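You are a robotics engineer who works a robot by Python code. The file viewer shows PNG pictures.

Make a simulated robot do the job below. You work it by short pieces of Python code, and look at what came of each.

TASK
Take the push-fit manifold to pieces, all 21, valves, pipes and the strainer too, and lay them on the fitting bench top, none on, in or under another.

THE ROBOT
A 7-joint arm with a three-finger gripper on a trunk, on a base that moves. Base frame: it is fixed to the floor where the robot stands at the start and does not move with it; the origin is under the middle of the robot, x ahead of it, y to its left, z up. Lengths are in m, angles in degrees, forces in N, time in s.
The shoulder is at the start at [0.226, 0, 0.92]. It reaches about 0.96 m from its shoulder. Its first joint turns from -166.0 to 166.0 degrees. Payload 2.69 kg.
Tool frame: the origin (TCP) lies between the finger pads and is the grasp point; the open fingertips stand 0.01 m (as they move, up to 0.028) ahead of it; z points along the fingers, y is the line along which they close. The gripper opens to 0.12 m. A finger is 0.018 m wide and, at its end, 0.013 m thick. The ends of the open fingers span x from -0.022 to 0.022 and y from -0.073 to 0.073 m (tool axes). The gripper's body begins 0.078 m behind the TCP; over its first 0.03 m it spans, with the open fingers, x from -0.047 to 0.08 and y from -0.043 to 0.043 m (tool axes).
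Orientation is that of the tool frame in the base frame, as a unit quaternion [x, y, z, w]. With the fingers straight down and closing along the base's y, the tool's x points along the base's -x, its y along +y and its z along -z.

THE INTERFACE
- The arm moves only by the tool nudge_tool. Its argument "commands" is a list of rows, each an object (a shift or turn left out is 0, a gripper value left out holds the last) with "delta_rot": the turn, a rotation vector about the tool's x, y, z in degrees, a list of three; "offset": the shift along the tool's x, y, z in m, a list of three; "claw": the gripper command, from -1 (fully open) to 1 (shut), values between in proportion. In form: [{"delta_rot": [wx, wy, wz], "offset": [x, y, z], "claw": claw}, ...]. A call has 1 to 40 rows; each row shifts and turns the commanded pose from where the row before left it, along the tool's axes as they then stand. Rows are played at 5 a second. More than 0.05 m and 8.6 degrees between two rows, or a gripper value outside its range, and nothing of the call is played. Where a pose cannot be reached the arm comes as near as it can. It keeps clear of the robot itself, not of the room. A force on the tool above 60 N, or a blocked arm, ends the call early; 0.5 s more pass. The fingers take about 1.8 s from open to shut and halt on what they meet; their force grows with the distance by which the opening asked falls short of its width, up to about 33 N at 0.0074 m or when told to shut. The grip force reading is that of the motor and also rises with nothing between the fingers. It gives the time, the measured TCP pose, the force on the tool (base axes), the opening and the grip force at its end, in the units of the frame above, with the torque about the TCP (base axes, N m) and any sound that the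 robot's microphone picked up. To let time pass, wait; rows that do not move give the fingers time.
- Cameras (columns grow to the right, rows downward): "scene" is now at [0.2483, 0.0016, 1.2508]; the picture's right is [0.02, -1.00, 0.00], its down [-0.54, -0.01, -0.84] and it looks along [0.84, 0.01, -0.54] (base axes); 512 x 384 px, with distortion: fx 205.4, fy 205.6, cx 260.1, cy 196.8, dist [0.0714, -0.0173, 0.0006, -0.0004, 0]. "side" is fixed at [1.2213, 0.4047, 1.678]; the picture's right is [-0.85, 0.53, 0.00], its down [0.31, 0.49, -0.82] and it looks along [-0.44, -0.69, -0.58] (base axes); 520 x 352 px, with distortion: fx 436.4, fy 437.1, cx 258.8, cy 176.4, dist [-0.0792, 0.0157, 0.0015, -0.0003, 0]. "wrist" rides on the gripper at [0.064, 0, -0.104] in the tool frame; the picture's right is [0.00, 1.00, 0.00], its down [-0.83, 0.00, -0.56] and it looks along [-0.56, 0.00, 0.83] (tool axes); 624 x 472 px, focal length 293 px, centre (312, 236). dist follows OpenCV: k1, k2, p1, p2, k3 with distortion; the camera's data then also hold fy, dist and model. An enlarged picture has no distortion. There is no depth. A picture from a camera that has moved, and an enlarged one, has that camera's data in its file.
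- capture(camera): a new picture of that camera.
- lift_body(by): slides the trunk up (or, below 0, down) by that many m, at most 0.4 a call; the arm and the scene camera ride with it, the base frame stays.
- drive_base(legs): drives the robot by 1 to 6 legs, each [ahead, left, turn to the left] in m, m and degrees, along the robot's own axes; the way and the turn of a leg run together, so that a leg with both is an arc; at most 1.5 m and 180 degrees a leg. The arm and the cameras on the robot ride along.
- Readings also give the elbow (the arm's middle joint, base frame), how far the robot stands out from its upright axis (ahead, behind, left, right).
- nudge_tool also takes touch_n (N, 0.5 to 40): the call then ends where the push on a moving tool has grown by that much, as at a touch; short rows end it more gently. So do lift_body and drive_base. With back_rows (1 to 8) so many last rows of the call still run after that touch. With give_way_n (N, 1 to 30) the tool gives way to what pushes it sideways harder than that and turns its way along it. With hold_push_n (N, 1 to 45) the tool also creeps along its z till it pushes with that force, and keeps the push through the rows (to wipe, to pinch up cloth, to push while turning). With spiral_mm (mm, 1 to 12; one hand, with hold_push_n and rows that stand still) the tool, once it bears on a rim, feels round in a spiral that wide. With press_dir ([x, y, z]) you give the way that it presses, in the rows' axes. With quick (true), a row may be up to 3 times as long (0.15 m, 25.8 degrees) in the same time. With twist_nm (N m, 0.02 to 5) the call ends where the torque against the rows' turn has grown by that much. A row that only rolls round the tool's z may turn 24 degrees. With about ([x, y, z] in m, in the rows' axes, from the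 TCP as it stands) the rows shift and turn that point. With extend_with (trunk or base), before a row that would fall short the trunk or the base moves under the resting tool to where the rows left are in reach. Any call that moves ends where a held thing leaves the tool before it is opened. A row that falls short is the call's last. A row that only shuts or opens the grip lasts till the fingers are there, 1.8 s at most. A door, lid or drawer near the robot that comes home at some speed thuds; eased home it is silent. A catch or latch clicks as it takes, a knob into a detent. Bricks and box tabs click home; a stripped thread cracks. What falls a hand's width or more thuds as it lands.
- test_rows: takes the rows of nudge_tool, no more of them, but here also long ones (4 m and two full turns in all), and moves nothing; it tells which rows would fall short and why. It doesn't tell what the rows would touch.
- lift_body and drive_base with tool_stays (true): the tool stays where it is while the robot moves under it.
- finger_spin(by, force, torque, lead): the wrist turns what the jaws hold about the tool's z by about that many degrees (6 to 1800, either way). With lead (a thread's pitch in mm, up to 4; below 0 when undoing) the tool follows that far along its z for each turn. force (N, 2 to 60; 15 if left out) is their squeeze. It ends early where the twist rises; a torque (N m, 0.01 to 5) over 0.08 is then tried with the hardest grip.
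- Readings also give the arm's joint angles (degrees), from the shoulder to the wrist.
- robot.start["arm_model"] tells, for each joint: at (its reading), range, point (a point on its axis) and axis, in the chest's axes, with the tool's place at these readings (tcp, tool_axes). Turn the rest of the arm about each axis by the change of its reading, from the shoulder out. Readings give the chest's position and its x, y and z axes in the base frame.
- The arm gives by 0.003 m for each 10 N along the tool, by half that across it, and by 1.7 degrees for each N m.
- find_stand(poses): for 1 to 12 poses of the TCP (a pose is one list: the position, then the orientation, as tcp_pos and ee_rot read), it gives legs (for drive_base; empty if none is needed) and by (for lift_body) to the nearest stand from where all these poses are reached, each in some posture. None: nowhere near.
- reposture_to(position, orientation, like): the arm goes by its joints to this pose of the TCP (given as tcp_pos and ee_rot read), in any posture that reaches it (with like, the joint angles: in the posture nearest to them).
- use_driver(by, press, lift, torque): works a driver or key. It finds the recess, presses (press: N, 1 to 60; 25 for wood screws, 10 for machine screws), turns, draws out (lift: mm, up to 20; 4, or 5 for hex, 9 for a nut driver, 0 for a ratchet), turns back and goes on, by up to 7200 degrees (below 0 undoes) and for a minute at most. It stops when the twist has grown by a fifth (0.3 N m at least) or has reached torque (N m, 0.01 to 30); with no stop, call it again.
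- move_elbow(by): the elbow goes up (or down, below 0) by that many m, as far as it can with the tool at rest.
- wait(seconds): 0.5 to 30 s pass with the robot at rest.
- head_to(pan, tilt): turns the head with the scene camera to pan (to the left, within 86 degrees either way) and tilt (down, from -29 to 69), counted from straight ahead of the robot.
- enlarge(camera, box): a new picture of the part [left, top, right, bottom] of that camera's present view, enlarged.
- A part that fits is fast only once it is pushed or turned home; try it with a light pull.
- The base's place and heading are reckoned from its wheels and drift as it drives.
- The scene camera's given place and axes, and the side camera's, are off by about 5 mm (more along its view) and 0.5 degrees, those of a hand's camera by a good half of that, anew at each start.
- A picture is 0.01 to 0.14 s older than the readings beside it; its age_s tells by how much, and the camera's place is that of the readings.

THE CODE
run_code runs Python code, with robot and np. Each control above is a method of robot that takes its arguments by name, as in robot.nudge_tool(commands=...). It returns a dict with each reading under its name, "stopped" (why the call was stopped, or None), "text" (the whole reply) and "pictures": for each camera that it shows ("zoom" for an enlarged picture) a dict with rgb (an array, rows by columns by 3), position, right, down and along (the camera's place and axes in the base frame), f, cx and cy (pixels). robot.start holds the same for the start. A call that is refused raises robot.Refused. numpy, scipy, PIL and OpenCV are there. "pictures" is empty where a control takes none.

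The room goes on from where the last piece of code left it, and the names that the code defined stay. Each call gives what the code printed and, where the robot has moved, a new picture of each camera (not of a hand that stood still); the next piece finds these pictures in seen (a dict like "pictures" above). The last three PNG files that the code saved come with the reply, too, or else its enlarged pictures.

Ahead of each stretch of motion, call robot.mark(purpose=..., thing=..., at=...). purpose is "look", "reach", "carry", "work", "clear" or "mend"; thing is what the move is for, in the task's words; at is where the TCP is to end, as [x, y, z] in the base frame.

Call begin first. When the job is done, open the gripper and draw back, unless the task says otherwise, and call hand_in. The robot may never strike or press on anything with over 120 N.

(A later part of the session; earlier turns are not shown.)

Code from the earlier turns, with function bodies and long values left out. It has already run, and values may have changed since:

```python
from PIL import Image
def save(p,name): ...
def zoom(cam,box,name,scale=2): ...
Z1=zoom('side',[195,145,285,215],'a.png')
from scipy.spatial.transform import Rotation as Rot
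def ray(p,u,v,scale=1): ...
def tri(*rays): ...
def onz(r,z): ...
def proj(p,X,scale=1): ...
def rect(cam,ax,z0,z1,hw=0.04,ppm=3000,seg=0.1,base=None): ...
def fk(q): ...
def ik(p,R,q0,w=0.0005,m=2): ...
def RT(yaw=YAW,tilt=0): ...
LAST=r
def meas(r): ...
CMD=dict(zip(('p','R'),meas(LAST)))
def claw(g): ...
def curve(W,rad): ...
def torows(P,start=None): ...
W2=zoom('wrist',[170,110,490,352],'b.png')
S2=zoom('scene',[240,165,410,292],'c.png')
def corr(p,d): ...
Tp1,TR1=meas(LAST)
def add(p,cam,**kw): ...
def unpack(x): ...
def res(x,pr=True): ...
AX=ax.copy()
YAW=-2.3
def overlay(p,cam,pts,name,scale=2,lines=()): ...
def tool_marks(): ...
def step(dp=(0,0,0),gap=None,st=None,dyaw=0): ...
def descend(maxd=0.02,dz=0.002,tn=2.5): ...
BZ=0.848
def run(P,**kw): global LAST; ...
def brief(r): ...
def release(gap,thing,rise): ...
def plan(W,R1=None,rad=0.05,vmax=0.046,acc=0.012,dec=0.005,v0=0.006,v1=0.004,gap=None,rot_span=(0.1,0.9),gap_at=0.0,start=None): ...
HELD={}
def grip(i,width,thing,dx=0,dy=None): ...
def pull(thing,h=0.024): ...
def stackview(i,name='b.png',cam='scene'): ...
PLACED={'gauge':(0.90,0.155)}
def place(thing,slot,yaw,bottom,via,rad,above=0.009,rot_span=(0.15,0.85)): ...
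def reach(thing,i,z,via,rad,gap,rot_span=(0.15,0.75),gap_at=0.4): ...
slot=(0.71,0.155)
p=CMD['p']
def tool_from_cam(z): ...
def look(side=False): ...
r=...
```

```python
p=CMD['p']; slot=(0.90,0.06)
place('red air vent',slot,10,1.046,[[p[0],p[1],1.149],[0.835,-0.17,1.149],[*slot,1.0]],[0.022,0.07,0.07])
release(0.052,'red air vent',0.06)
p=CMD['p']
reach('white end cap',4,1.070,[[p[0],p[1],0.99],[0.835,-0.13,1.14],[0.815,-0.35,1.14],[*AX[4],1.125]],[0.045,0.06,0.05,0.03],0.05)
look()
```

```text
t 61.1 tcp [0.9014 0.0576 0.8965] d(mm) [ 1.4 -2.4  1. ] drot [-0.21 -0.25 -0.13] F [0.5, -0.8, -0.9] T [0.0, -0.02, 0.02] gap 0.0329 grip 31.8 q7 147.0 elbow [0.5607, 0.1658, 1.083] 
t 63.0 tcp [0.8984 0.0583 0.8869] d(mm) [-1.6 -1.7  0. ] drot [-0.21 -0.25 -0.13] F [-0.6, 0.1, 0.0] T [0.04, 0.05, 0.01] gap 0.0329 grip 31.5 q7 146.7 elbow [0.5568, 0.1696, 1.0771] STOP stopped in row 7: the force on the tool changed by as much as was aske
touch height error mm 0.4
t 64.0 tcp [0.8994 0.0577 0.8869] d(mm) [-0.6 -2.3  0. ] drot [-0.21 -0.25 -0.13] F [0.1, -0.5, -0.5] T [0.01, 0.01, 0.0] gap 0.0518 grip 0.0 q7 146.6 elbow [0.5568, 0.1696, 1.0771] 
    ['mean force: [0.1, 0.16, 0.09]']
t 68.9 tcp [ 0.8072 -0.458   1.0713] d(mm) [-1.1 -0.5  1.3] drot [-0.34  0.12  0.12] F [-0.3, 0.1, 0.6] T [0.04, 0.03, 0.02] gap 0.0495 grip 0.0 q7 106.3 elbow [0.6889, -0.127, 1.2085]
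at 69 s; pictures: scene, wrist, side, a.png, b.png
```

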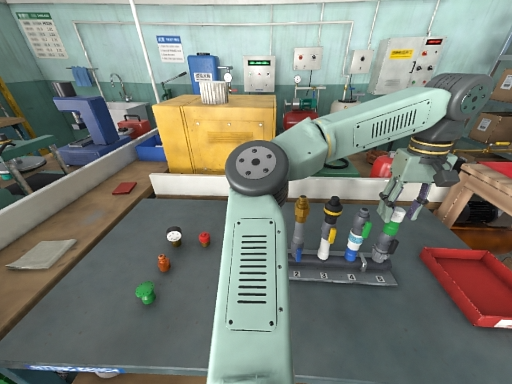

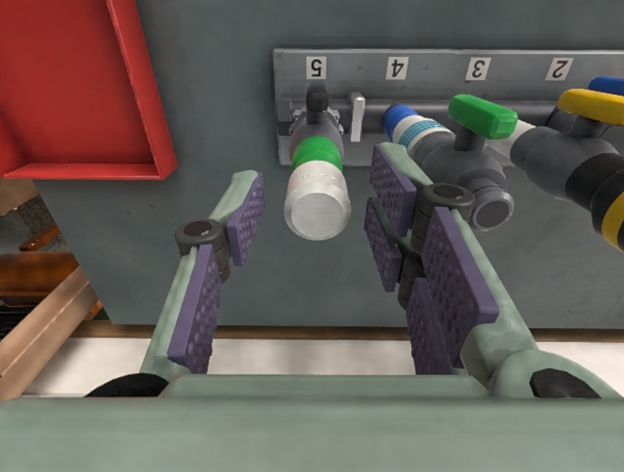

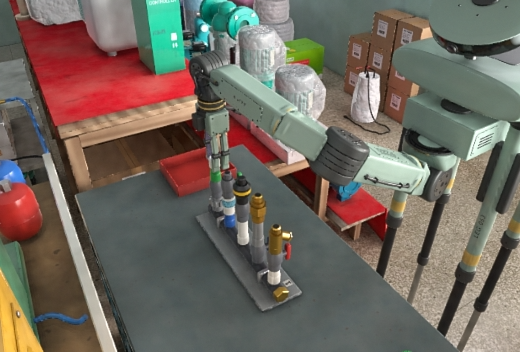

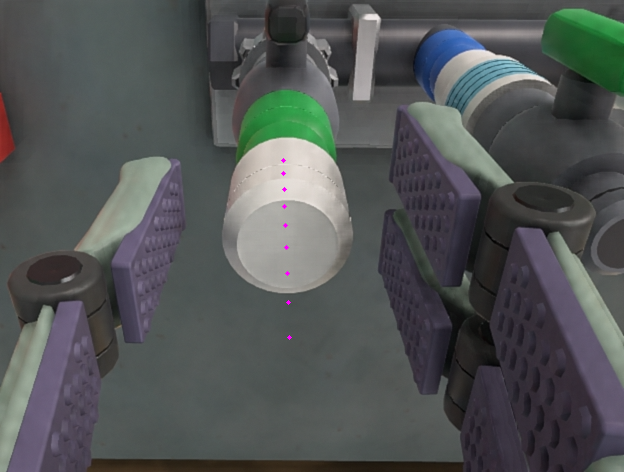

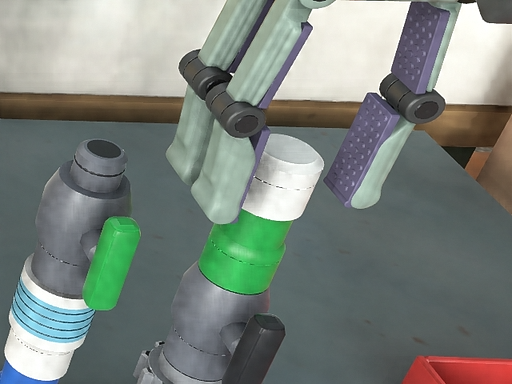

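```python
r=grip(4,0.028,'white end cap',dy=0)
if abs(r['contact_force'][1])<6 and 0.024<r['finger_gap']<0.033: r=pull('white end cap')
stackview(4)
```

```text
t 70.4 tcp [ 0.8073 -0.4579  1.0712] d(mm) [-1.  -0.4  1.2] drot [-0.46  0.12 -0.34] F [-0.7, 0.2, -1.0] T [0.0, 0.02, 0.07] gap 0.0284 grip 33.0 q7 106.7 elbow [0.6889, -0.127, 1.2085] 
    ['mean force: [-0.01, 0.48, 0.06]']
t 72.6 tcp [ 0.8081 -0.4583  1.0943] d(mm) [-0.2 -0.8  0.3] drot [-0.46  0.12 -0.34] F [0.0, -0.2, 0.4] T [0.01, 0.0, 0.03] gap 0.0284 grip 32.8 q7 107.9 elbow [0.6867, -0.1368, 1.216] 
    ['heard: pop']
at 73 s; pictures: scene, wrist, side, b.png
```

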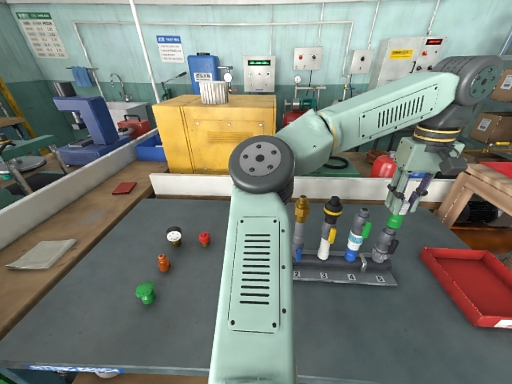

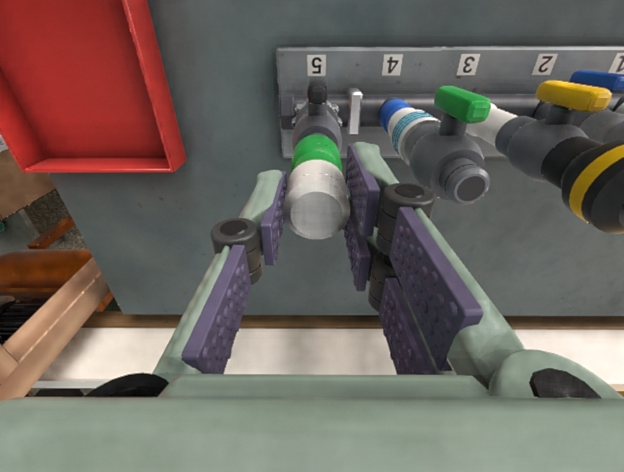

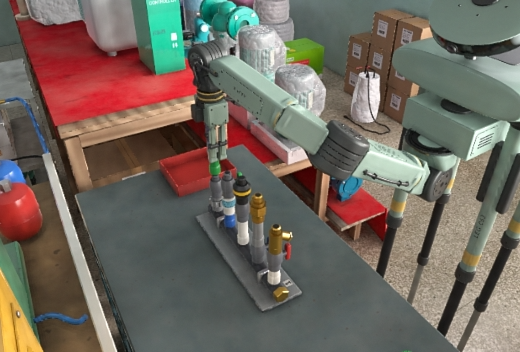

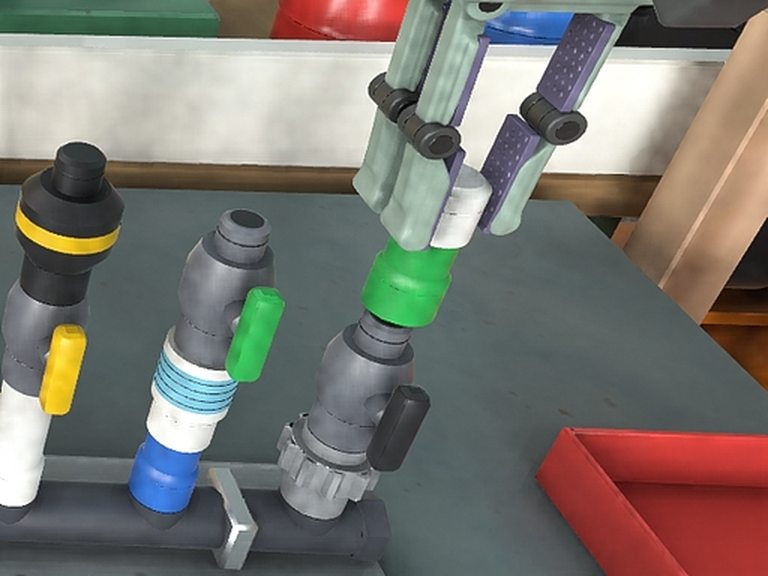

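```python
z=robot.enlarge(camera='side',box=[190,140,250,200])['pictures']['zoom']; save(z,'c.png')
robot.mark(purpose='mend',thing='push the green pipe with its cap back on the valve',at=[*AX[4],1.069])
r=run([step([0,0,-d]) for d in (0.004,0.008,0.012,0.016,0.019,0.021)],touch_n=4)
for k in range(10):
    r=run([step([0,0,-0.0015])])
    if r['contact_force'][2]>24 or 'heard' in r['text'] or r['stopped']: break
stackview(4)
```

```text
t 74.1 tcp [ 0.8081 -0.4581  1.0747] d(mm) [-0.2 -0.6  1.7] drot [-0.46  0.01 -0.45] F [-0.2, -1.7, 1.0] T [-0.09, 0.0, -0.03] gap 0.0284 grip 32.8 q7 106.9 elbow [0.6919, -0.1287, 1.2064] 
t 74.8 tcp [ 0.8084 -0.458   1.0733] d(mm) [ 0.1 -0.5  1.8] drot [-0.46  0.01 -0.34] F [-0.6, -0.9, 0.4] T [-0.08, 0.0, 0.0] gap 0.0284 grip 32.7 q7 106.9 elbow [0.6921, -0.1277, 1.2067] 
t 75.2 tcp [ 0.8072 -0.4574  1.0716] d(mm) [-1.1  0.1  1.6] drot [-0.46  0.01 -0.34] F [-0.3, -1.4, 1.6] T [-0.03, -0.06, 0.02] gap 0.0284 grip 33.2 q7 106.8 elbow [0.689, -0.1244, 1.2043] 
    ['heard: snap']
at 75 s; pictures: scene, wrist, side, c.png, b.png
```

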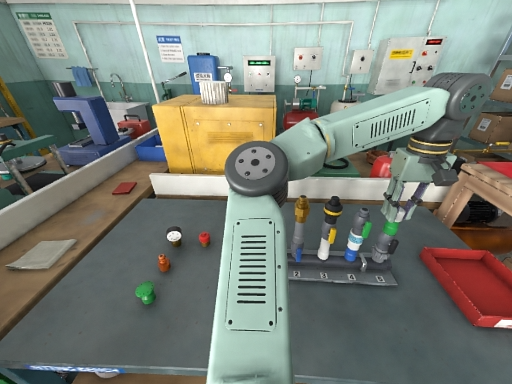

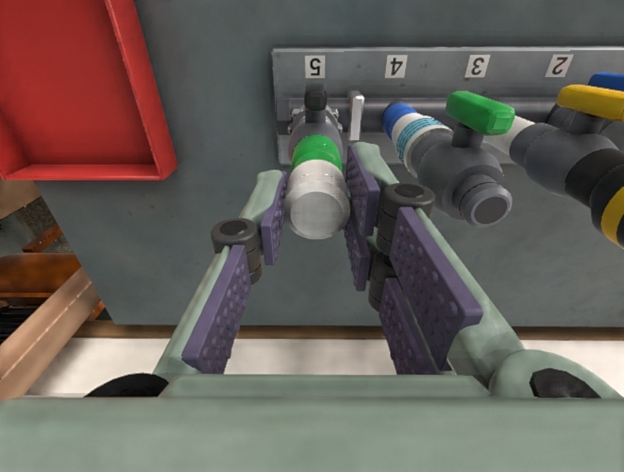

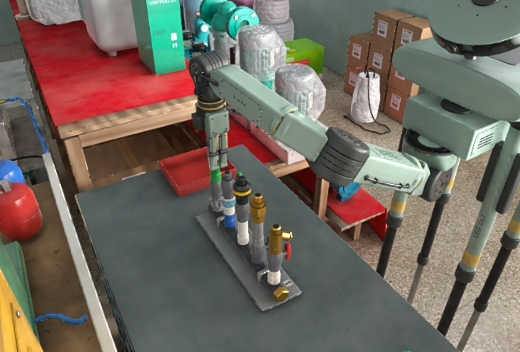

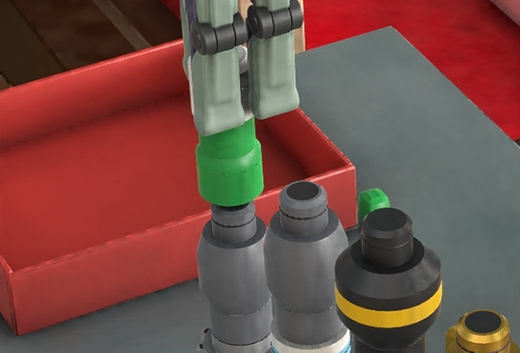

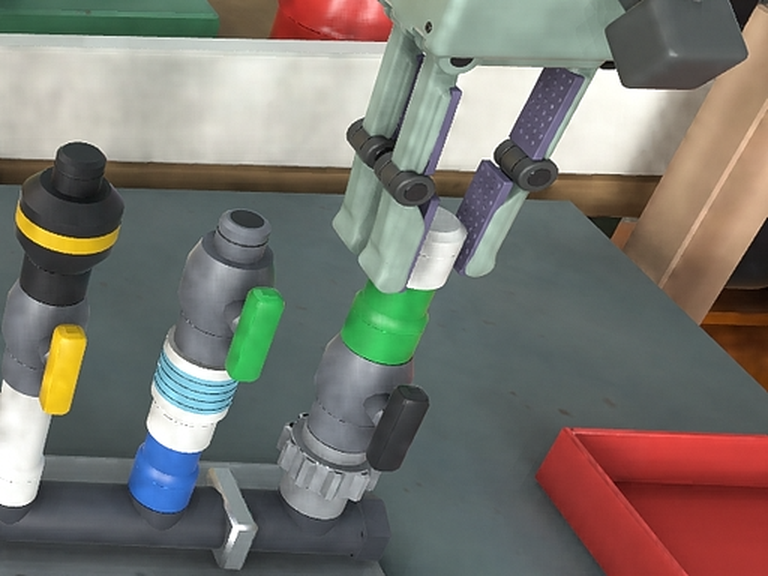

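```python
robot.mark(purpose='work',thing='pull the white end cap off its joint',at=[*AX[4],1.094])
JE=[0.891,0.938,0.994,1.037]
def moments(r,J,i):
    p,_=meas(r); F=np.array(r['contact_force']); T=np.array(r['torque'])
    return [np.round((T+np.cross([0,0,p[2]-z],F))[:2],2).tolist() for z in J]
for k in range(14):
    r=run([step([0,0,0.0015 if k<2 else 0.0006])]); print('      M',moments(r,JE,4))
    if 'heard' in r['text'] or r['stopped'] or r['contact_force'][2]<-30: break
stackview(4)
```

```text
t 75.5 tcp [ 0.8072 -0.4572  1.0716] d(mm) [-1.1  0.3  0.1] drot [-0.57  0.01 -0.34] F [-0.3, -2.0, -0.7] T [-0.1, -0.04, -0.02] gap 0.0284 grip 33.0 q7 106.8 elbow [0.6927, -0.127, 1.2073] 
      M [[0.26, -0.09], [0.17, -0.08], [0.06, -0.06], [-0.03, -0.05]]
t 75.9 tcp [ 0.8074 -0.4571  1.0716] d(mm) [-0.9  0.4 -1.4] drot [-0.57  0.13 -0.34] F [-1.5, -0.4, -3.8] T [-0.11, 0.01, 0.0] gap 0.0284 grip 32.5 q7 106.8 elbow [0.6933, -0.128, 1.2058] 
      M [[-0.04, -0.26], [-0.06, -0.19], [-0.08, -0.11], [-0.1, -0.04]]
t 76.3 tcp [ 0.8076 -0.4572  1.0717] d(mm) [-0.7  0.3 -1.9] drot [-0.45  0.24 -0.34] F [-1.0, -1.0, -7.0] T [-0.08, 0.08, 0.03] gap 0.0284 grip 33.2 q7 106.8 elbow [0.6933, -0.128, 1.2058] 
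      M [[0.1, -0.1], [0.05, -0.05], [-0.0, 0.0], [-0.05, 0.05]]
t 76.6 tcp [ 0.8077 -0.4573  1.0717] d(mm) [-0.6  0.2 -2.5] drot [-0.45  0.24 -0.34] F [-1.0, -1.1, -7.6] T [-0.03, 0.05, -0.01] gap 0.0284 grip 32.8 q7 106.9 elbow [0.6933, -0.128, 1.2058] 
      M [[0.17, -0.13], [0.12, -0.08], [0.06, -0.03], [0.01, 0.02]]
t 77.0 tcp [ 0.8076 -0.4586  1.0723] d(mm) [-0.7 -1.1 -2.5] drot [-0.22  0.23 -0.34] F [-0.1, 0.7, -9.5] T [0.08, 0.02, -0.02] gap 0.0284 grip 32.9 q7 106.8 elbow [0.6924, -0.1287, 1.2099] 
      M [[-0.05, 0.0], [-0.01, 0.01], [0.03, 0.01], [0.06, 0.02]]
t 77.8 tcp [ 0.8063 -0.4573  1.0775] d(mm) [-2.   0.2  2.1] drot [-0.46  0.12 -0.22] F [-0.1, 0.1, -0.3] T [0.0, 0.02, 0.01] gap 0.0284 grip 32.8 q7 106.9 elbow [0.6908, -0.1306, 1.2108] 
    ['heard: pop']
      M [[-0.02, 0.0], [-0.01, 0.01], [-0.01, 0.01], [-0.0, 0.02]]
at 78 s; pictures: scene, wrist, side, b.png
```

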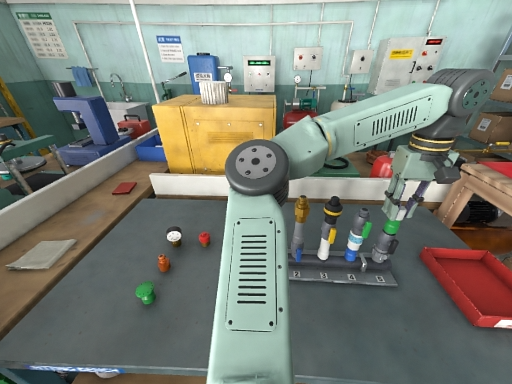

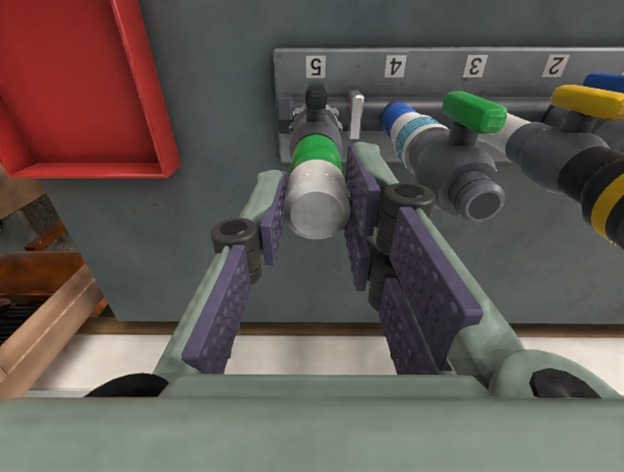

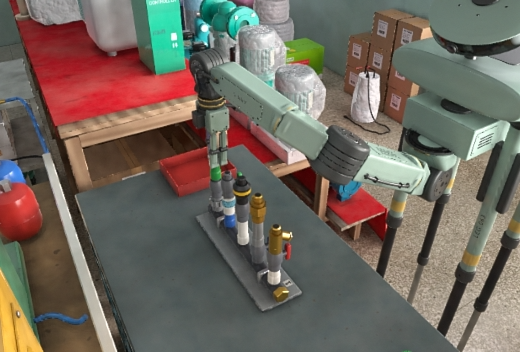

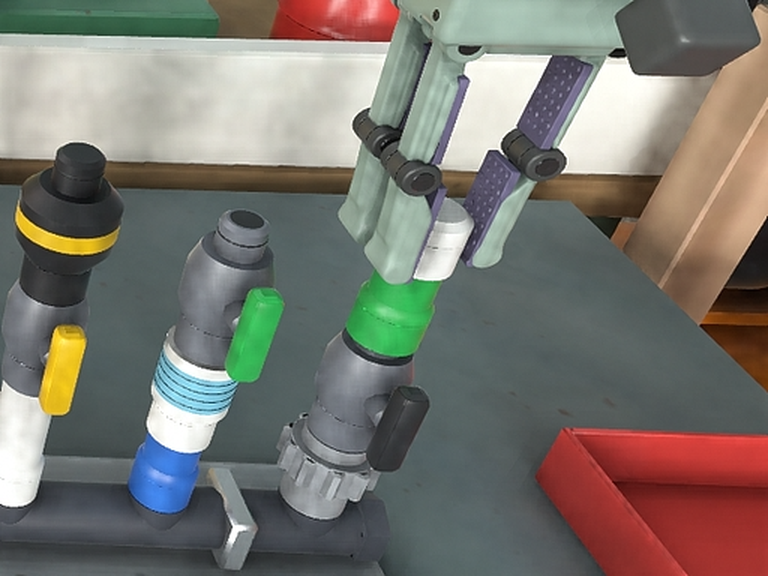

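```python
robot.mark(purpose='mend',thing='push the green pipe home again',at=[*AX[4],1.070])
r=run([step([0,0,-0.003]),step([0,0,-0.0055])])
if 'snap' not in r['text']:
    for k in range(4):
        r=run([step([0,0,-0.001])])
        if 'snap' in r['text'] or r['contact_force'][2]>15: break
robot.mark(purpose='work',thing='rock the white end cap off its joint',at=[*AX[4],1.078])
def wstep(Fd,Td,g=0.8,lim=(0.0008,0.0015,0.45)):
    F=np.array(LAST.get('mean force',LAST['contact_force'])); T=np.array(LAST['torque'])
    dp=-g*(np.array(Fd)-F)*np.array([0.00015,0.00015,0.0003]); dp=np.clip(dp,[-lim[0]]*2+[-lim[1]],[lim[0]]*2+[lim[1]])
    dr=np.clip(-g*(np.array(Td)-T)*1.7*1.3,-lim[2],lim[2]); dr[2]=0
    return dict(p=CMD['p']+dp,R=Rot.from_rotvec(np.radians(dr)).as_matrix()@CMD['R'],claw=CMD['claw'])
if 'snap' in r['text']:
    for M4,Fz in((0.1,-2),(0.15,-4),(0.2,-5),(0.25,-6),(0.3,-6),(0.35,-6),(0.4,-6),(0.45,-6)):
        Fy=M4/(1.037-0.96); Tx=Fy*(1.0716-0.96)
        r=run([wstep([0,Fy,Fz],[Tx,0,0])]); print('      M',moments(r,JE,4))
        if 'heard' in r['text'] or r['stopped'] or np.abs(r['contact_force']).max()>15: break
stackview(4)
```

```text
t 78.5 tcp [ 0.8072 -0.4576  1.0718] d(mm) [-1.1 -0.1  1.9] drot [-0.45  0.24 -0.22] F [-0.5, 0.7, 0.6] T [-0.02, 0.05, 0.0] gap 0.0284 grip 33.2 q7 106.8 elbow [0.6965, -0.1313, 1.2083] 
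    ['heard: snap']
t 78.8 tcp [ 0.8072 -0.4577  1.0718] d(mm) [-1.  -0.2  1.3] drot [-0.16  0.15 -0.22] F [-0.4, -0.8, 0.0] T [-0.02, -0.01, -0.02] gap 0.0284 grip 33.4 q7 106.8 elbow [0.6965, -0.1313, 1.2083] 
      M [[0.12, -0.08], [0.09, -0.06], [0.04, -0.04], [0.01, -0.02]]
t 79.3 tcp [ 0.8072 -0.4578  1.0718] d(mm) [-1.   0.1  0.3] drot [0.03 0.06 0.12] F [-0.8, 1.9, -0.2] T [0.11, -0.01, -0.08] gap 0.0284 grip 32.7 q7 106.3 elbow [0.6921, -0.1288, 1.207] 
      M [[-0.23, -0.15], [-0.14, -0.12], [-0.04, -0.07], [0.04, -0.04]]
t 79.6 tcp [ 0.8072 -0.4578  1.0718] d(mm) [-0.9  0.2 -0.8] drot [0.12 0.08 0.12] F [-0.9, 1.5, -2.2] T [0.1, 0.03, -0.03] gap 0.0284 grip 32.9 q7 106.3 elbow [0.6928, -0.1263, 1.2049] 
      M [[-0.17, -0.13], [-0.1, -0.09], [-0.02, -0.04], [0.05, -0.0]]
t 80.1 tcp [ 0.8075 -0.4578  1.0719] d(mm) [-0.5  0.4 -1.6] drot [0.22 0.15 0.12] F [-0.7, 1.0, -6.2] T [0.12, 0.0, -0.01] gap 0.0284 grip 32.3 q7 106.3 elbow [0.6942, -0.1244, 1.2082] 
      M [[-0.06, -0.13], [-0.01, -0.09], [0.04, -0.05], [0.09, -0.02]]
t 80.8 tcp [ 0.8075 -0.4588  1.0723] d(mm) [-0.4 -0.3 -1.2] drot [0.44 0.04 0.12] F [0.9, 1.4, -6.5] T [0.12, 0.0, 0.01] gap 0.0284 grip 32.7 q7 106.2 elbow [0.6942, -0.1244, 1.2082] 
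      M [[-0.13, 0.16], [-0.07, 0.12], [0.01, 0.07], [0.07, 0.03]]
t 81.2 tcp [ 0.8075 -0.4585  1.0724] d(mm) [-0.5  0.4 -1. ] drot [0.32 0.05 0.01] F [1.0, 1.9, -5.8] T [0.11, -0.01, -0.01] gap 0.0284 grip 32.4 q7 106.1 elbow [0.693, -0.1254, 1.202] 
      M [[-0.23, 0.17], [-0.15, 0.12], [-0.04, 0.07], [0.04, 0.03]]
t 81.6 tcp [ 0.8079 -0.4583  1.0725] d(mm) [-0.2  1.  -0.9] drot [0.31 0.19 0.01] F [-1.2, 0.3, -7.5] T [0.08, 0.06, -0.01] gap 0.0284 grip 32.6 q7 106.2 elbow [0.6922, -0.1225, 1.204] 
      M [[0.03, -0.16], [0.04, -0.1], [0.06, -0.03], [0.07, 0.02]]
t 81.9 tcp [ 0.8073 -0.4586  1.0726] d(mm) [-0.7  1.4 -0.5] drot [0.3  0.1  0.12] F [0.2, 0.8, -5.8] T [0.2, -0.03, -0.02] gap 0.0284 grip 32.6 q7 106.0 elbow [0.6958, -0.1221, 1.2045] 
      M [[0.05, 0.01], [0.09, -0.0], [0.14, -0.01], [0.17, -0.02]]
at 82 s; pictures: scene, wrist, side, b.png
```

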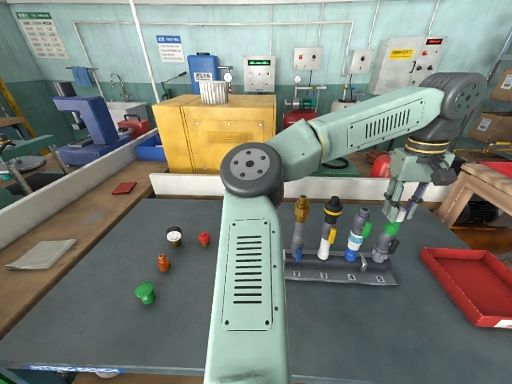

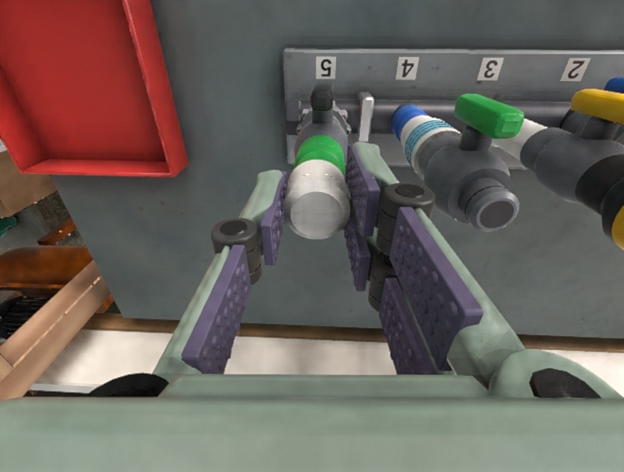

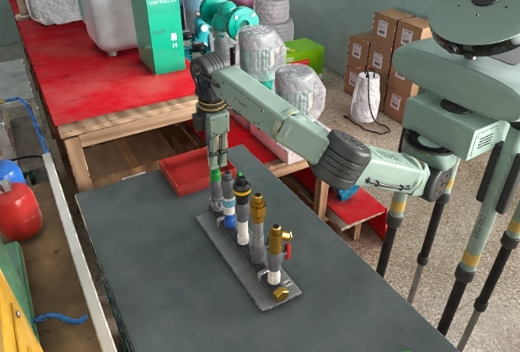

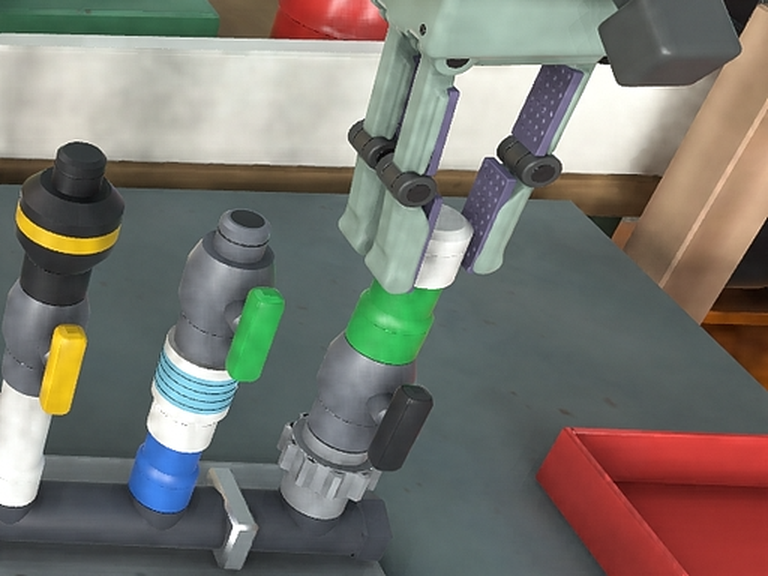

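```python
def wstep(Fd,Td,lim=(0.001,0.0005,0.6)):
    F=np.array(LAST['contact_force']); T=np.array(LAST['torque'])
    dp=-(np.array(Fd)-F)*np.array([0.0002,0.0004,0.00025]); dp=np.clip(dp,[-lim[0]]*2+[-lim[1]],[lim[0]]*2+[lim[1]])
    dr=np.clip(-(np.array(Td)-T)*np.array([5,2,0]),-lim[2],lim[2])
    return dict(p=CMD['p']+dp,R=Rot.from_rotvec(np.radians(dr)).as_matrix()@CMD['R'],claw=CMD['claw'])
for Fz in(-6,-6,-7,-8,-9,-10,-11,-12,-13,-14,-15):
    r=run([wstep([0,2.8,Fz],[0.32,0,0])]); print('      M',moments(r,JE,4))
    if 'heard' in r['text'] or r['stopped'] or np.abs(r['contact_force']).max()>18: break
stackview(4)
```

```text
t 82.4 tcp [ 0.8066 -0.4608  1.0722] d(mm) [-1.4 -0.  -0.9] drot [0.22 0.29 0.23] F [-0.7, 3.5, -5.8] T [0.24, 0.03, 0.0] gap 0.0284 grip 32.8 q7 106.0 elbow [0.6898, -0.1198, 1.2043] 
      M [[-0.39, -0.1], [-0.23, -0.06], [-0.03, -0.02], [0.12, 0.01]]
t 83.1 tcp [ 0.8061 -0.4597  1.073 ] d(mm) [-1.8  0.8 -0.2] drot [ 0.15 -0.1   0.24] F [1.2, 1.6, -5.9] T [0.15, -0.06, -0.03] gap 0.0284 grip 33.1 q7 105.7 elbow [0.6949, -0.1163, 1.1997] 
      M [[-0.14, 0.16], [-0.07, 0.1], [0.02, 0.03], [0.09, -0.02]]
t 83.4 tcp [ 0.8063 -0.46    1.0731] d(mm) [-1.8  1.  -0.3] drot [0.52 0.02 0.13] F [-0.4, 3.9, -5.0] T [0.27, 0.0, -0.02] gap 0.0284 grip 32.8 q7 105.7 elbow [0.6942, -0.1137, 1.2036] 
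      M [[-0.44, -0.07], [-0.26, -0.05], [-0.04, -0.03], [0.13, -0.01]]
t 83.7 tcp [ 0.8063 -0.46    1.0731] d(mm) [-1.8  0.5 -0.8] drot [0.55 0.02 0.13] F [0.1, 2.8, -5.4] T [0.24, -0.01, 0.0] gap 0.0284 grip 32.8 q7 105.7 elbow [0.6942, -0.1142, 1.2008] 
      M [[-0.27, 0.01], [-0.14, 0.0], [0.02, -0.0], [0.14, -0.01]]
t 84.4 tcp [ 0.8072 -0.4599  1.0732] d(mm) [-0.9  0.6 -1.2] drot [0.38 0.17 0.12] F [-0.6, 3.5, -7.0] T [0.23, 0.08, 0.02] gap 0.0284 grip 33.0 q7 105.8 elbow [0.6949, -0.1105, 1.1991] 
      M [[-0.41, -0.03], [-0.24, -0.0], [-0.05, 0.03], [0.1, 0.06]]
t 85.0 tcp [ 0.807  -0.4599  1.0727] d(mm) [-1.   0.3 -2.2] drot [0.26 0.26 0.22] F [-0.5, 3.4, -7.8] T [0.27, 0.0, -0.02] gap 0.0284 grip 33.2 q7 105.8 elbow [0.6955, -0.1106, 1.2014] 
      M [[-0.35, -0.09], [-0.19, -0.07], [0.0, -0.04], [0.15, -0.02]]
t 85.3 tcp [ 0.8068 -0.4601  1.0727] d(mm) [-1.1 -0.1 -2.7] drot [0.51 0.26 0.22] F [1.1, 2.5, -8.1] T [0.26, -0.01, 0.02] gap 0.0284 grip 33.0 q7 105.7 elbow [0.6955, -0.1106, 1.2014] 
      M [[-0.19, 0.19], [-0.08, 0.14], [0.06, 0.08], [0.17, 0.03]]
t 85.8 tcp [ 0.8073 -0.4597  1.0728] d(mm) [-0.8  0.4 -3.1] drot [0.34 0.29 0.22] F [-0.2, 2.3, -10.6] T [0.25, 0.02, 0.01] gap 0.0284 grip 33.1 q7 105.8 elbow [0.6953, -0.1075, 1.1972] 
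      M [[-0.17, -0.02], [-0.06, -0.01], [0.07, 0.0], [0.17, 0.01]]
t 86.3 tcp [ 0.8082 -0.4599  1.0734] d(mm) [ 0.2  0.4 -3. ] drot [0.69 0.13 0.22] F [-0.8, 2.3, -10.0] T [0.25, 0.03, -0.01] gap 0.0284 grip 32.9 q7 105.7 elbow [0.6979, -0.1115, 1.1978] 
      M [[-0.17, -0.12], [-0.06, -0.08], [0.07, -0.03], [0.17, 0.0]]
t 86.9 tcp [ 0.8086 -0.4604  1.0736] d(mm) [ 0.7  0.1 -3.3] drot [0.7  0.07 0.11] F [0.4, 2.7, -9.0] T [0.33, 0.01, -0.01] gap 0.0284 grip 32.6 q7 105.7 elbow [0.6955, -0.1065, 1.1984] 
      M [[-0.16, 0.08], [-0.04, 0.06], [0.12, 0.04], [0.23, 0.02]]
t 87.4 tcp [ 0.8065 -0.4634  1.0807] d(mm) [-1.5 -2.8  3.3] drot [ 0.07 -0.28  0.13] F [0.9, 1.7, -0.1] T [0.11, -0.09, 0.01] gap 0.0284 grip 32.5 q7 105.7 elbow [0.6956, -0.1085, 1.2035] 
    ['heard: pop']
      M [[-0.21, 0.08], [-0.13, 0.04], [-0.04, -0.01], [0.04, -0.05]]
at 87 s; pictures: scene, wrist, side, b.png
```

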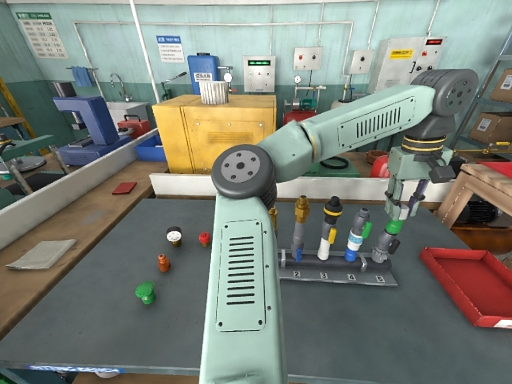

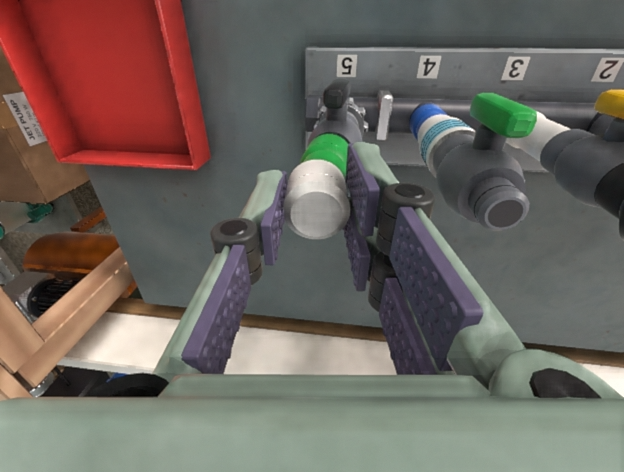

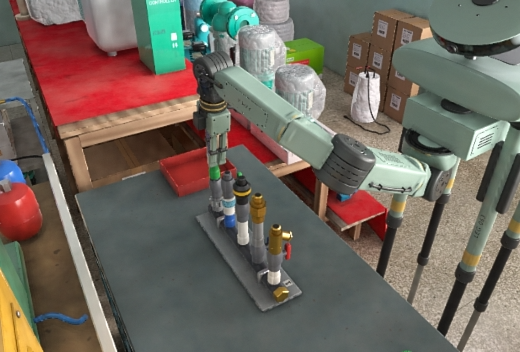

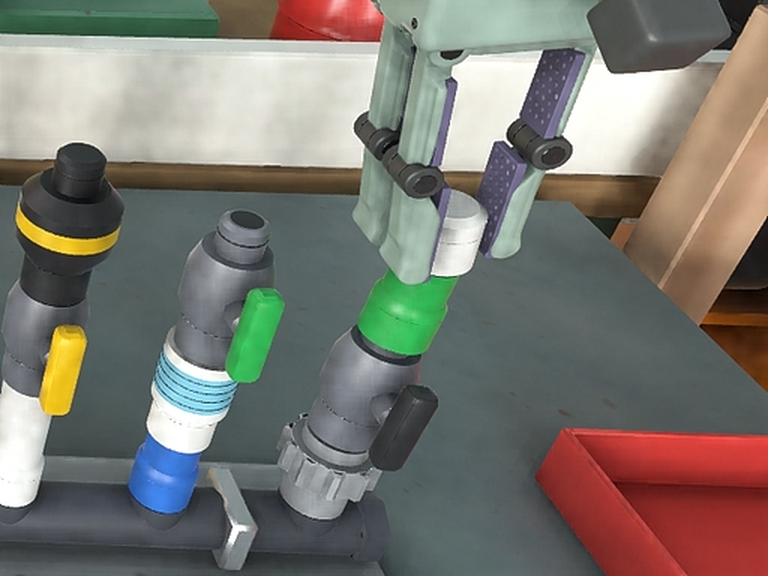

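```python
print(np.degrees(Rot.from_matrix(CMD['R']@RT(YAW).T).as_rotvec()),CMD['p'])
robot.mark(purpose='mend',thing='lift the green pipe with its cap off the valve',at=[*AX[4],1.10])
P=plan([[AX[4][0],AX[4][1]-0.001,1.085],[*AX[4],1.10]],R1=RT(YAW),rad=0.004,vmax=0.006,v0=0.002,rot_span=(0,0.45))
r=run(P)
stackview(4); look(True); stackview(4)
```

```text
[-7.1793  0.3143  0.0036] [ 0.808  -0.4606  1.0774]
t 88.7 tcp [ 0.807  -0.4569  1.1022] d(mm) [-1.3  0.6  2.2] drot [ 0.11 -0.    0.12] F [-0.1, -0.7, -0.5] T [0.0, 0.0, 0.03] gap 0.0284 grip 32.9 q7 107.8 elbow [0.6855, -0.1375, 1.2154]
at 89 s; pictures: scene, wrist, side, a.png, c.png, b.png
```

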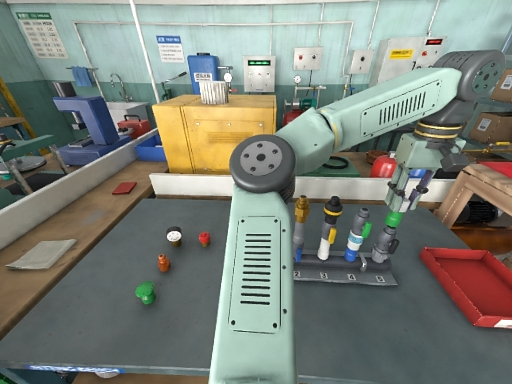

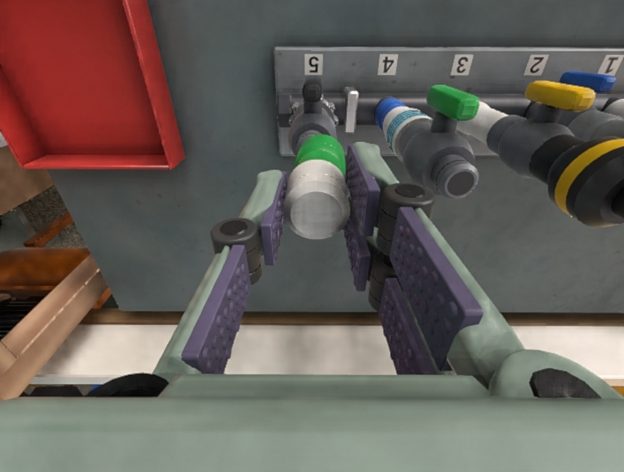

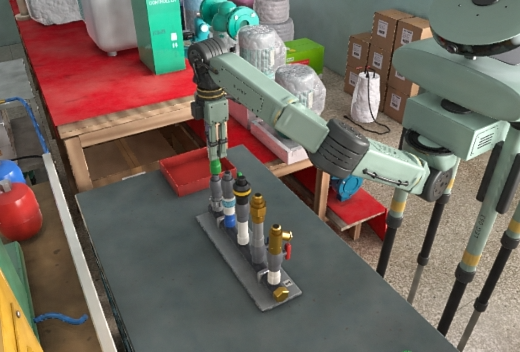

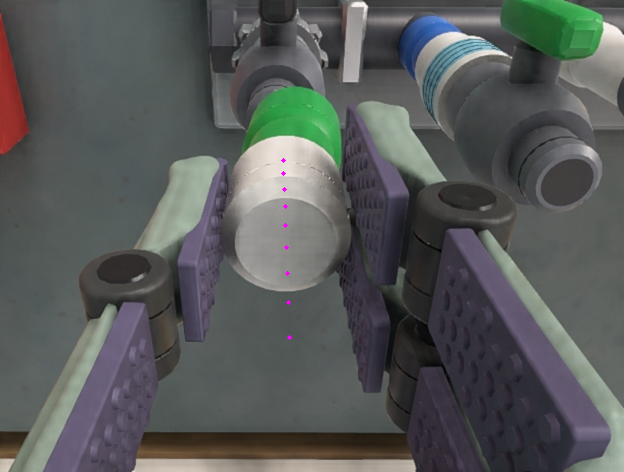

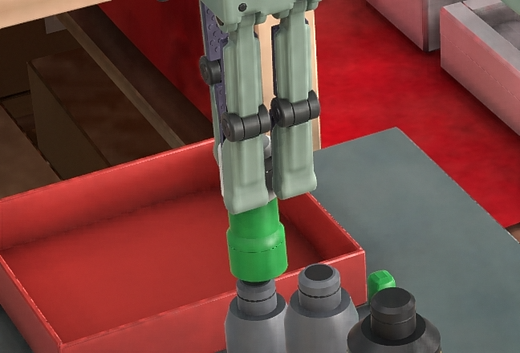

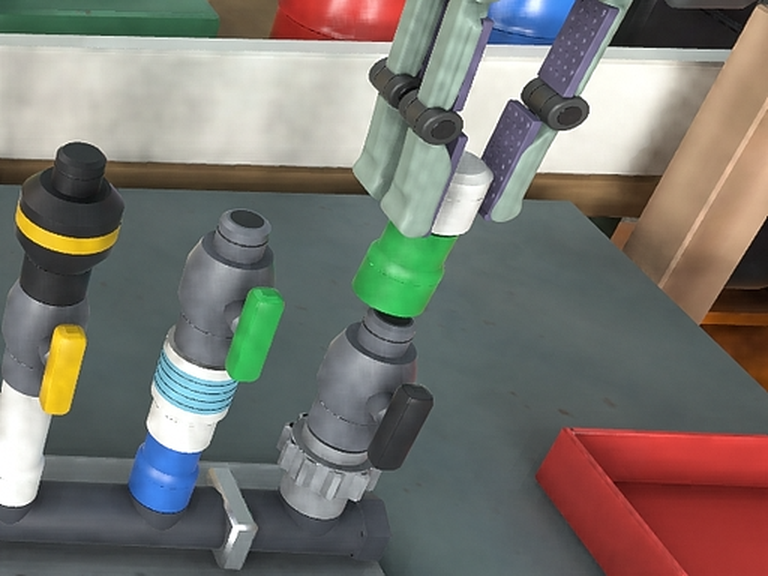

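```python
def place(thing,slot,yaw,bottom,via,rad,above=0.008,rot_span=(0.15,0.85),R1=None,purpose='carry',tol=0.005):
    zp=BZ+HELD['z0']-bottom
    robot.mark(purpose=purpose,thing=thing,at=[*slot,zp])
    P=plan(list(via)+[[*slot,zp+above]],R1=RT(yaw) if R1 is None else R1,rad=rad,rot_span=rot_span,dec=0.008,v1=0.003)
    t=robot.test_rows(commands=torows(P))['text']
    if 'every row' not in t: raise RuntimeError(t)
    r=run(P)
    if r['stopped']: raise RuntimeError('stopped')
    r=descend(maxd=0.018)
    if not r['stopped']: raise RuntimeError('no touch')
    e=meas(r)[0][2]-zp; print('touch height error mm',round(e*1e3,1))
    if abs(e)>tol: raise RuntimeError('touch at unexpected height')
    PLACED[thing]=tuple(slot); return r
HELD['z0']=1.0725
p=CMD['p']; slot=(0.70,-0.035)
place('green pipe with its cap',slot,0,0.994,[[0.70,p[1]+0.02,1.10],[0.70,-0.12,1.02],[*slot,0.975]],[0.06,0.08,0.03],R1=Rot.from_euler('x',-3,degrees=True).as_matrix()@RT(YAW),purpose='mend')
release(0.05,'green pipe with its cap',0.06)
look()
```

```text
t 92.2 tcp [ 0.7003 -0.0367  0.9346] d(mm) [ 0.3 -1.7  0.1] drot [-0.1   0.06  0.  ] F [0.8, 0.2, 0.3] T [0.03, 0.0, 0.0] gap 0.0284 grip 32.9 q7 135.3 elbow [0.4332, 0.2084, 1.0988] 
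t 93.8 tcp [ 0.7    -0.0362  0.9282] d(mm) [ 0.  -1.2  0. ] drot [-0.1   0.06  0.  ] F [0.5, 0.8, 0.0] T [0.02, 0.01, 0.01] gap 0.0284 grip 33.0 q7 135.2 elbow [0.4328, 0.2115, 1.0957] STOP stopped in row 5: the force on the tool changed by as much as was aske
touch height error mm 1.7
t 94.7 tcp [ 0.7    -0.0362  0.9282] d(mm) [ 0.  -1.2  0. ] drot [-0.1   0.06  0.  ] F [0.3, -0.1, 0.2] T [0.01, -0.02, 0.01] gap 0.0503 grip 0.0 q7 135.2 elbow [0.4328, 0.2115, 1.0957] 
    ['mean force: [0.08, 0.17, -0.27]']
at 95 s; pictures: scene, wrist, side, a.png, b.png
```

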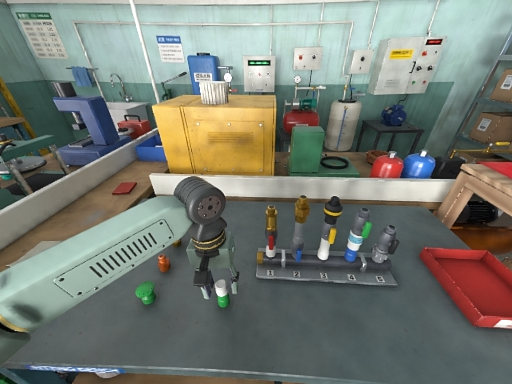

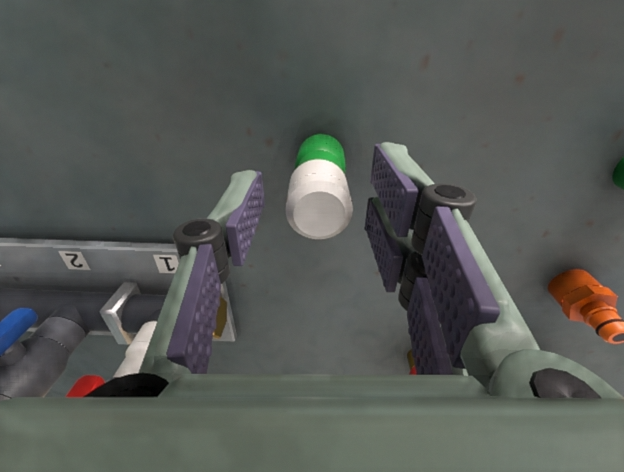

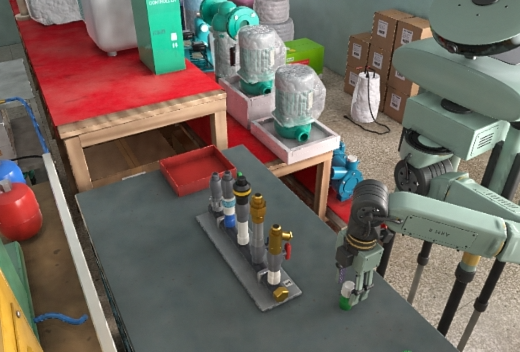

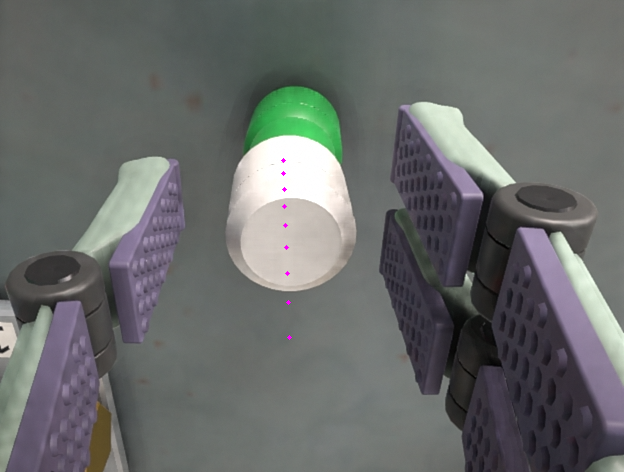

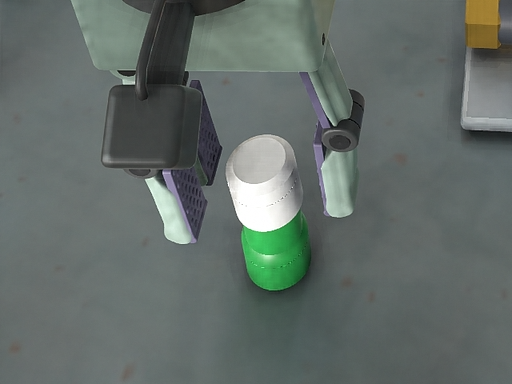

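```python
p=CMD['p']
reach('brass check valve',1,1.066,[[p[0],p[1]-0.002,1.03],[0.77,-0.17,1.138],[*AX[1],1.136]],[0.055,0.05,0.03],0.055,gap_at=0.2)
look()
```

```text
t 98.3 tcp [ 0.8171 -0.2324  1.0668] d(mm) [-0.6 -0.6  0.8] drot [-0.23  0.   -0.11] F [0.0, 0.0, -0.6] T [0.0, 0.0, 0.0] gap 0.0553 grip 0.1 q7 120.3 elbow [0.6282, 0.0586, 1.1995]
at 98 s; pictures: scene, wrist, side, a.png, b.png
```

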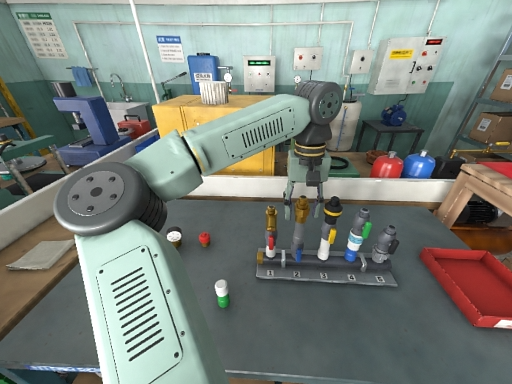

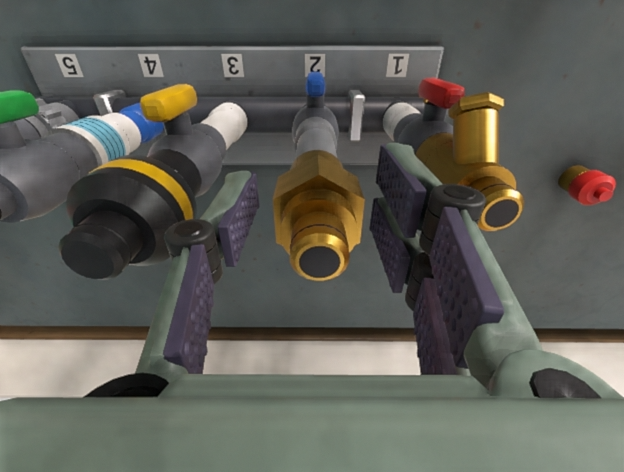

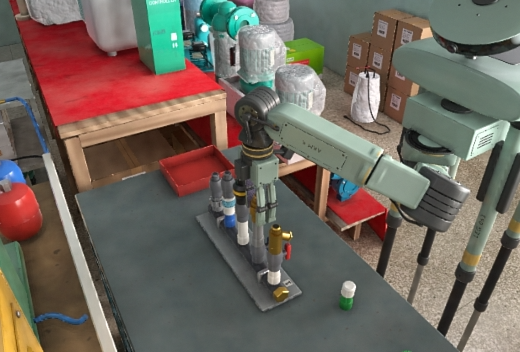

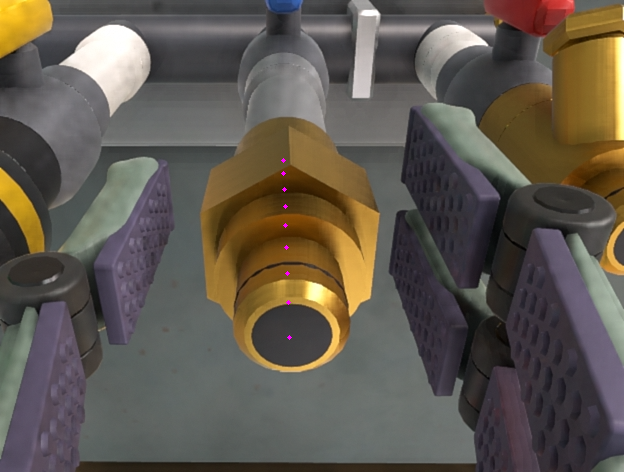

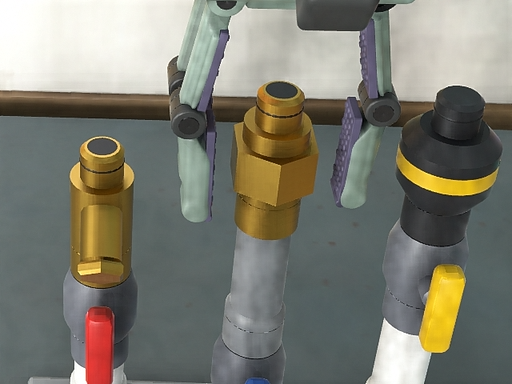

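```python
r=grip(1,0.035,'brass check valve',dy=0.0006)
if abs(r['contact_force'][1])<6 and 0.031<r['finger_gap']<0.040: r=pull('brass check valve')
stackview(1)
```

```text
t 99.9 tcp [ 0.8171 -0.2323  1.0668] d(mm) [-0.6 -1.1  0.8] drot [-0.23  0.   -0.11] F [0.4, 0.3, 0.1] T [0.01, -0.01, 0.0] gap 0.0345 grip 29.9 q7 120.3 elbow [0.6293, 0.0595, 1.1981] 
    ['mean force: [0.12, 0.04, -0.01]']
t 101.9 tcp [ 0.8163 -0.2335  1.0909] d(mm) [-1.4 -2.3  0.9] drot [-0.46  0.01 -0.22] F [-0.8, 0.5, -2.6] T [0.02, -0.03, 0.04] gap 0.0345 grip 29.8 q7 121.0 elbow [0.6264, 0.0521, 1.2056] 
    ['heard: pop']
at 102 s; pictures: scene, wrist, side, b.png
```

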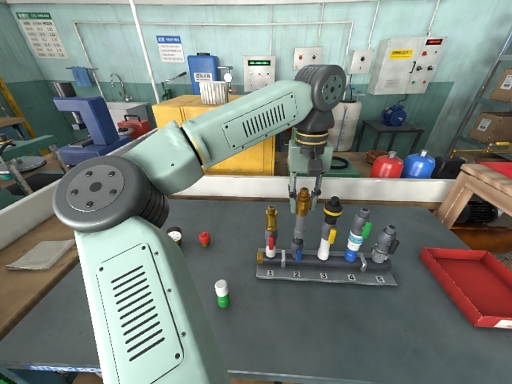

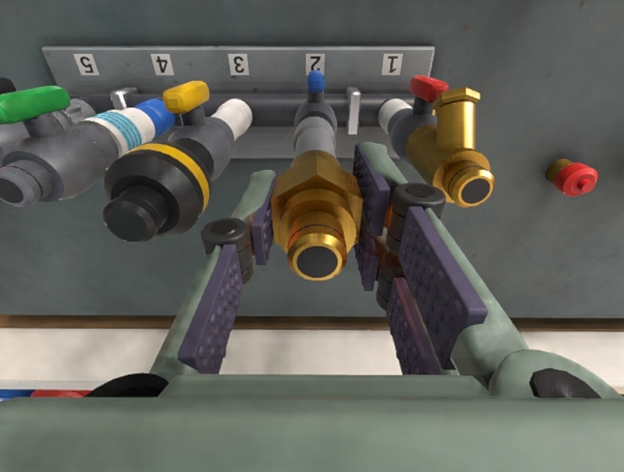

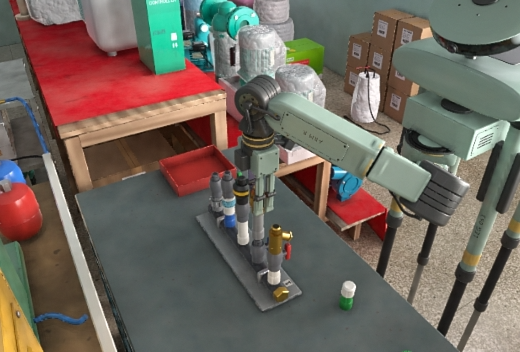

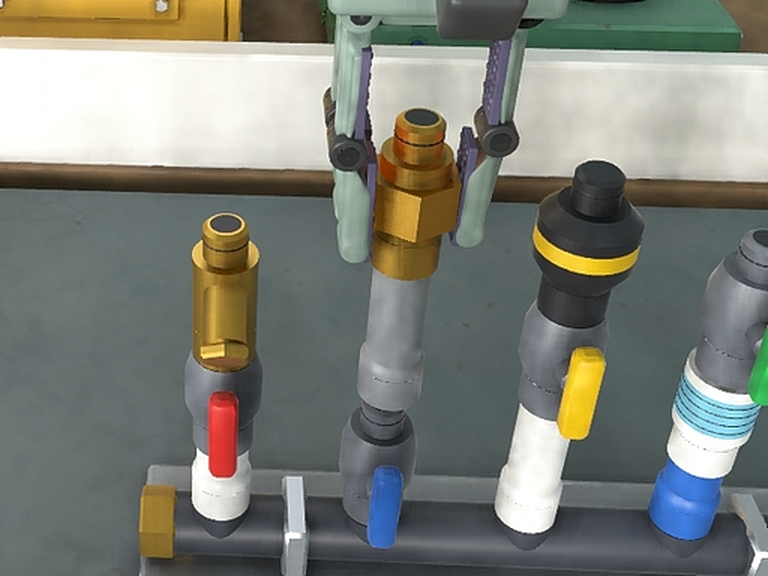

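```python
S2b=robot.enlarge(camera='scene',box=[240,165,410,292])['pictures']['zoom']
a=S2['rgb'][130:370,300:500]; b=S2b['rgb'][130:370,300:500]
g=np.stack([a.mean(2),b.mean(2),b.mean(2)],2).astype(np.uint8)
Image.fromarray(np.hstack([a,b,g])).resize((1500,600),Image.LANCZOS).save('a.png')
Z2b=robot.enlarge(camera='side',box=[195,145,285,215])['pictures']['zoom']
a=Z1['rgb'][100:353,70:270]; b=Z2b['rgb'][100:353,70:270]
g=np.stack([a.mean(2),b.mean(2),b.mean(2)],2).astype(np.uint8)
Image.fromarray(np.hstack([a,b,g])).resize((1500,632),Image.LANCZOS).save('b.png')
```

```text
at 102 s; pictures: a.png, b.png
```

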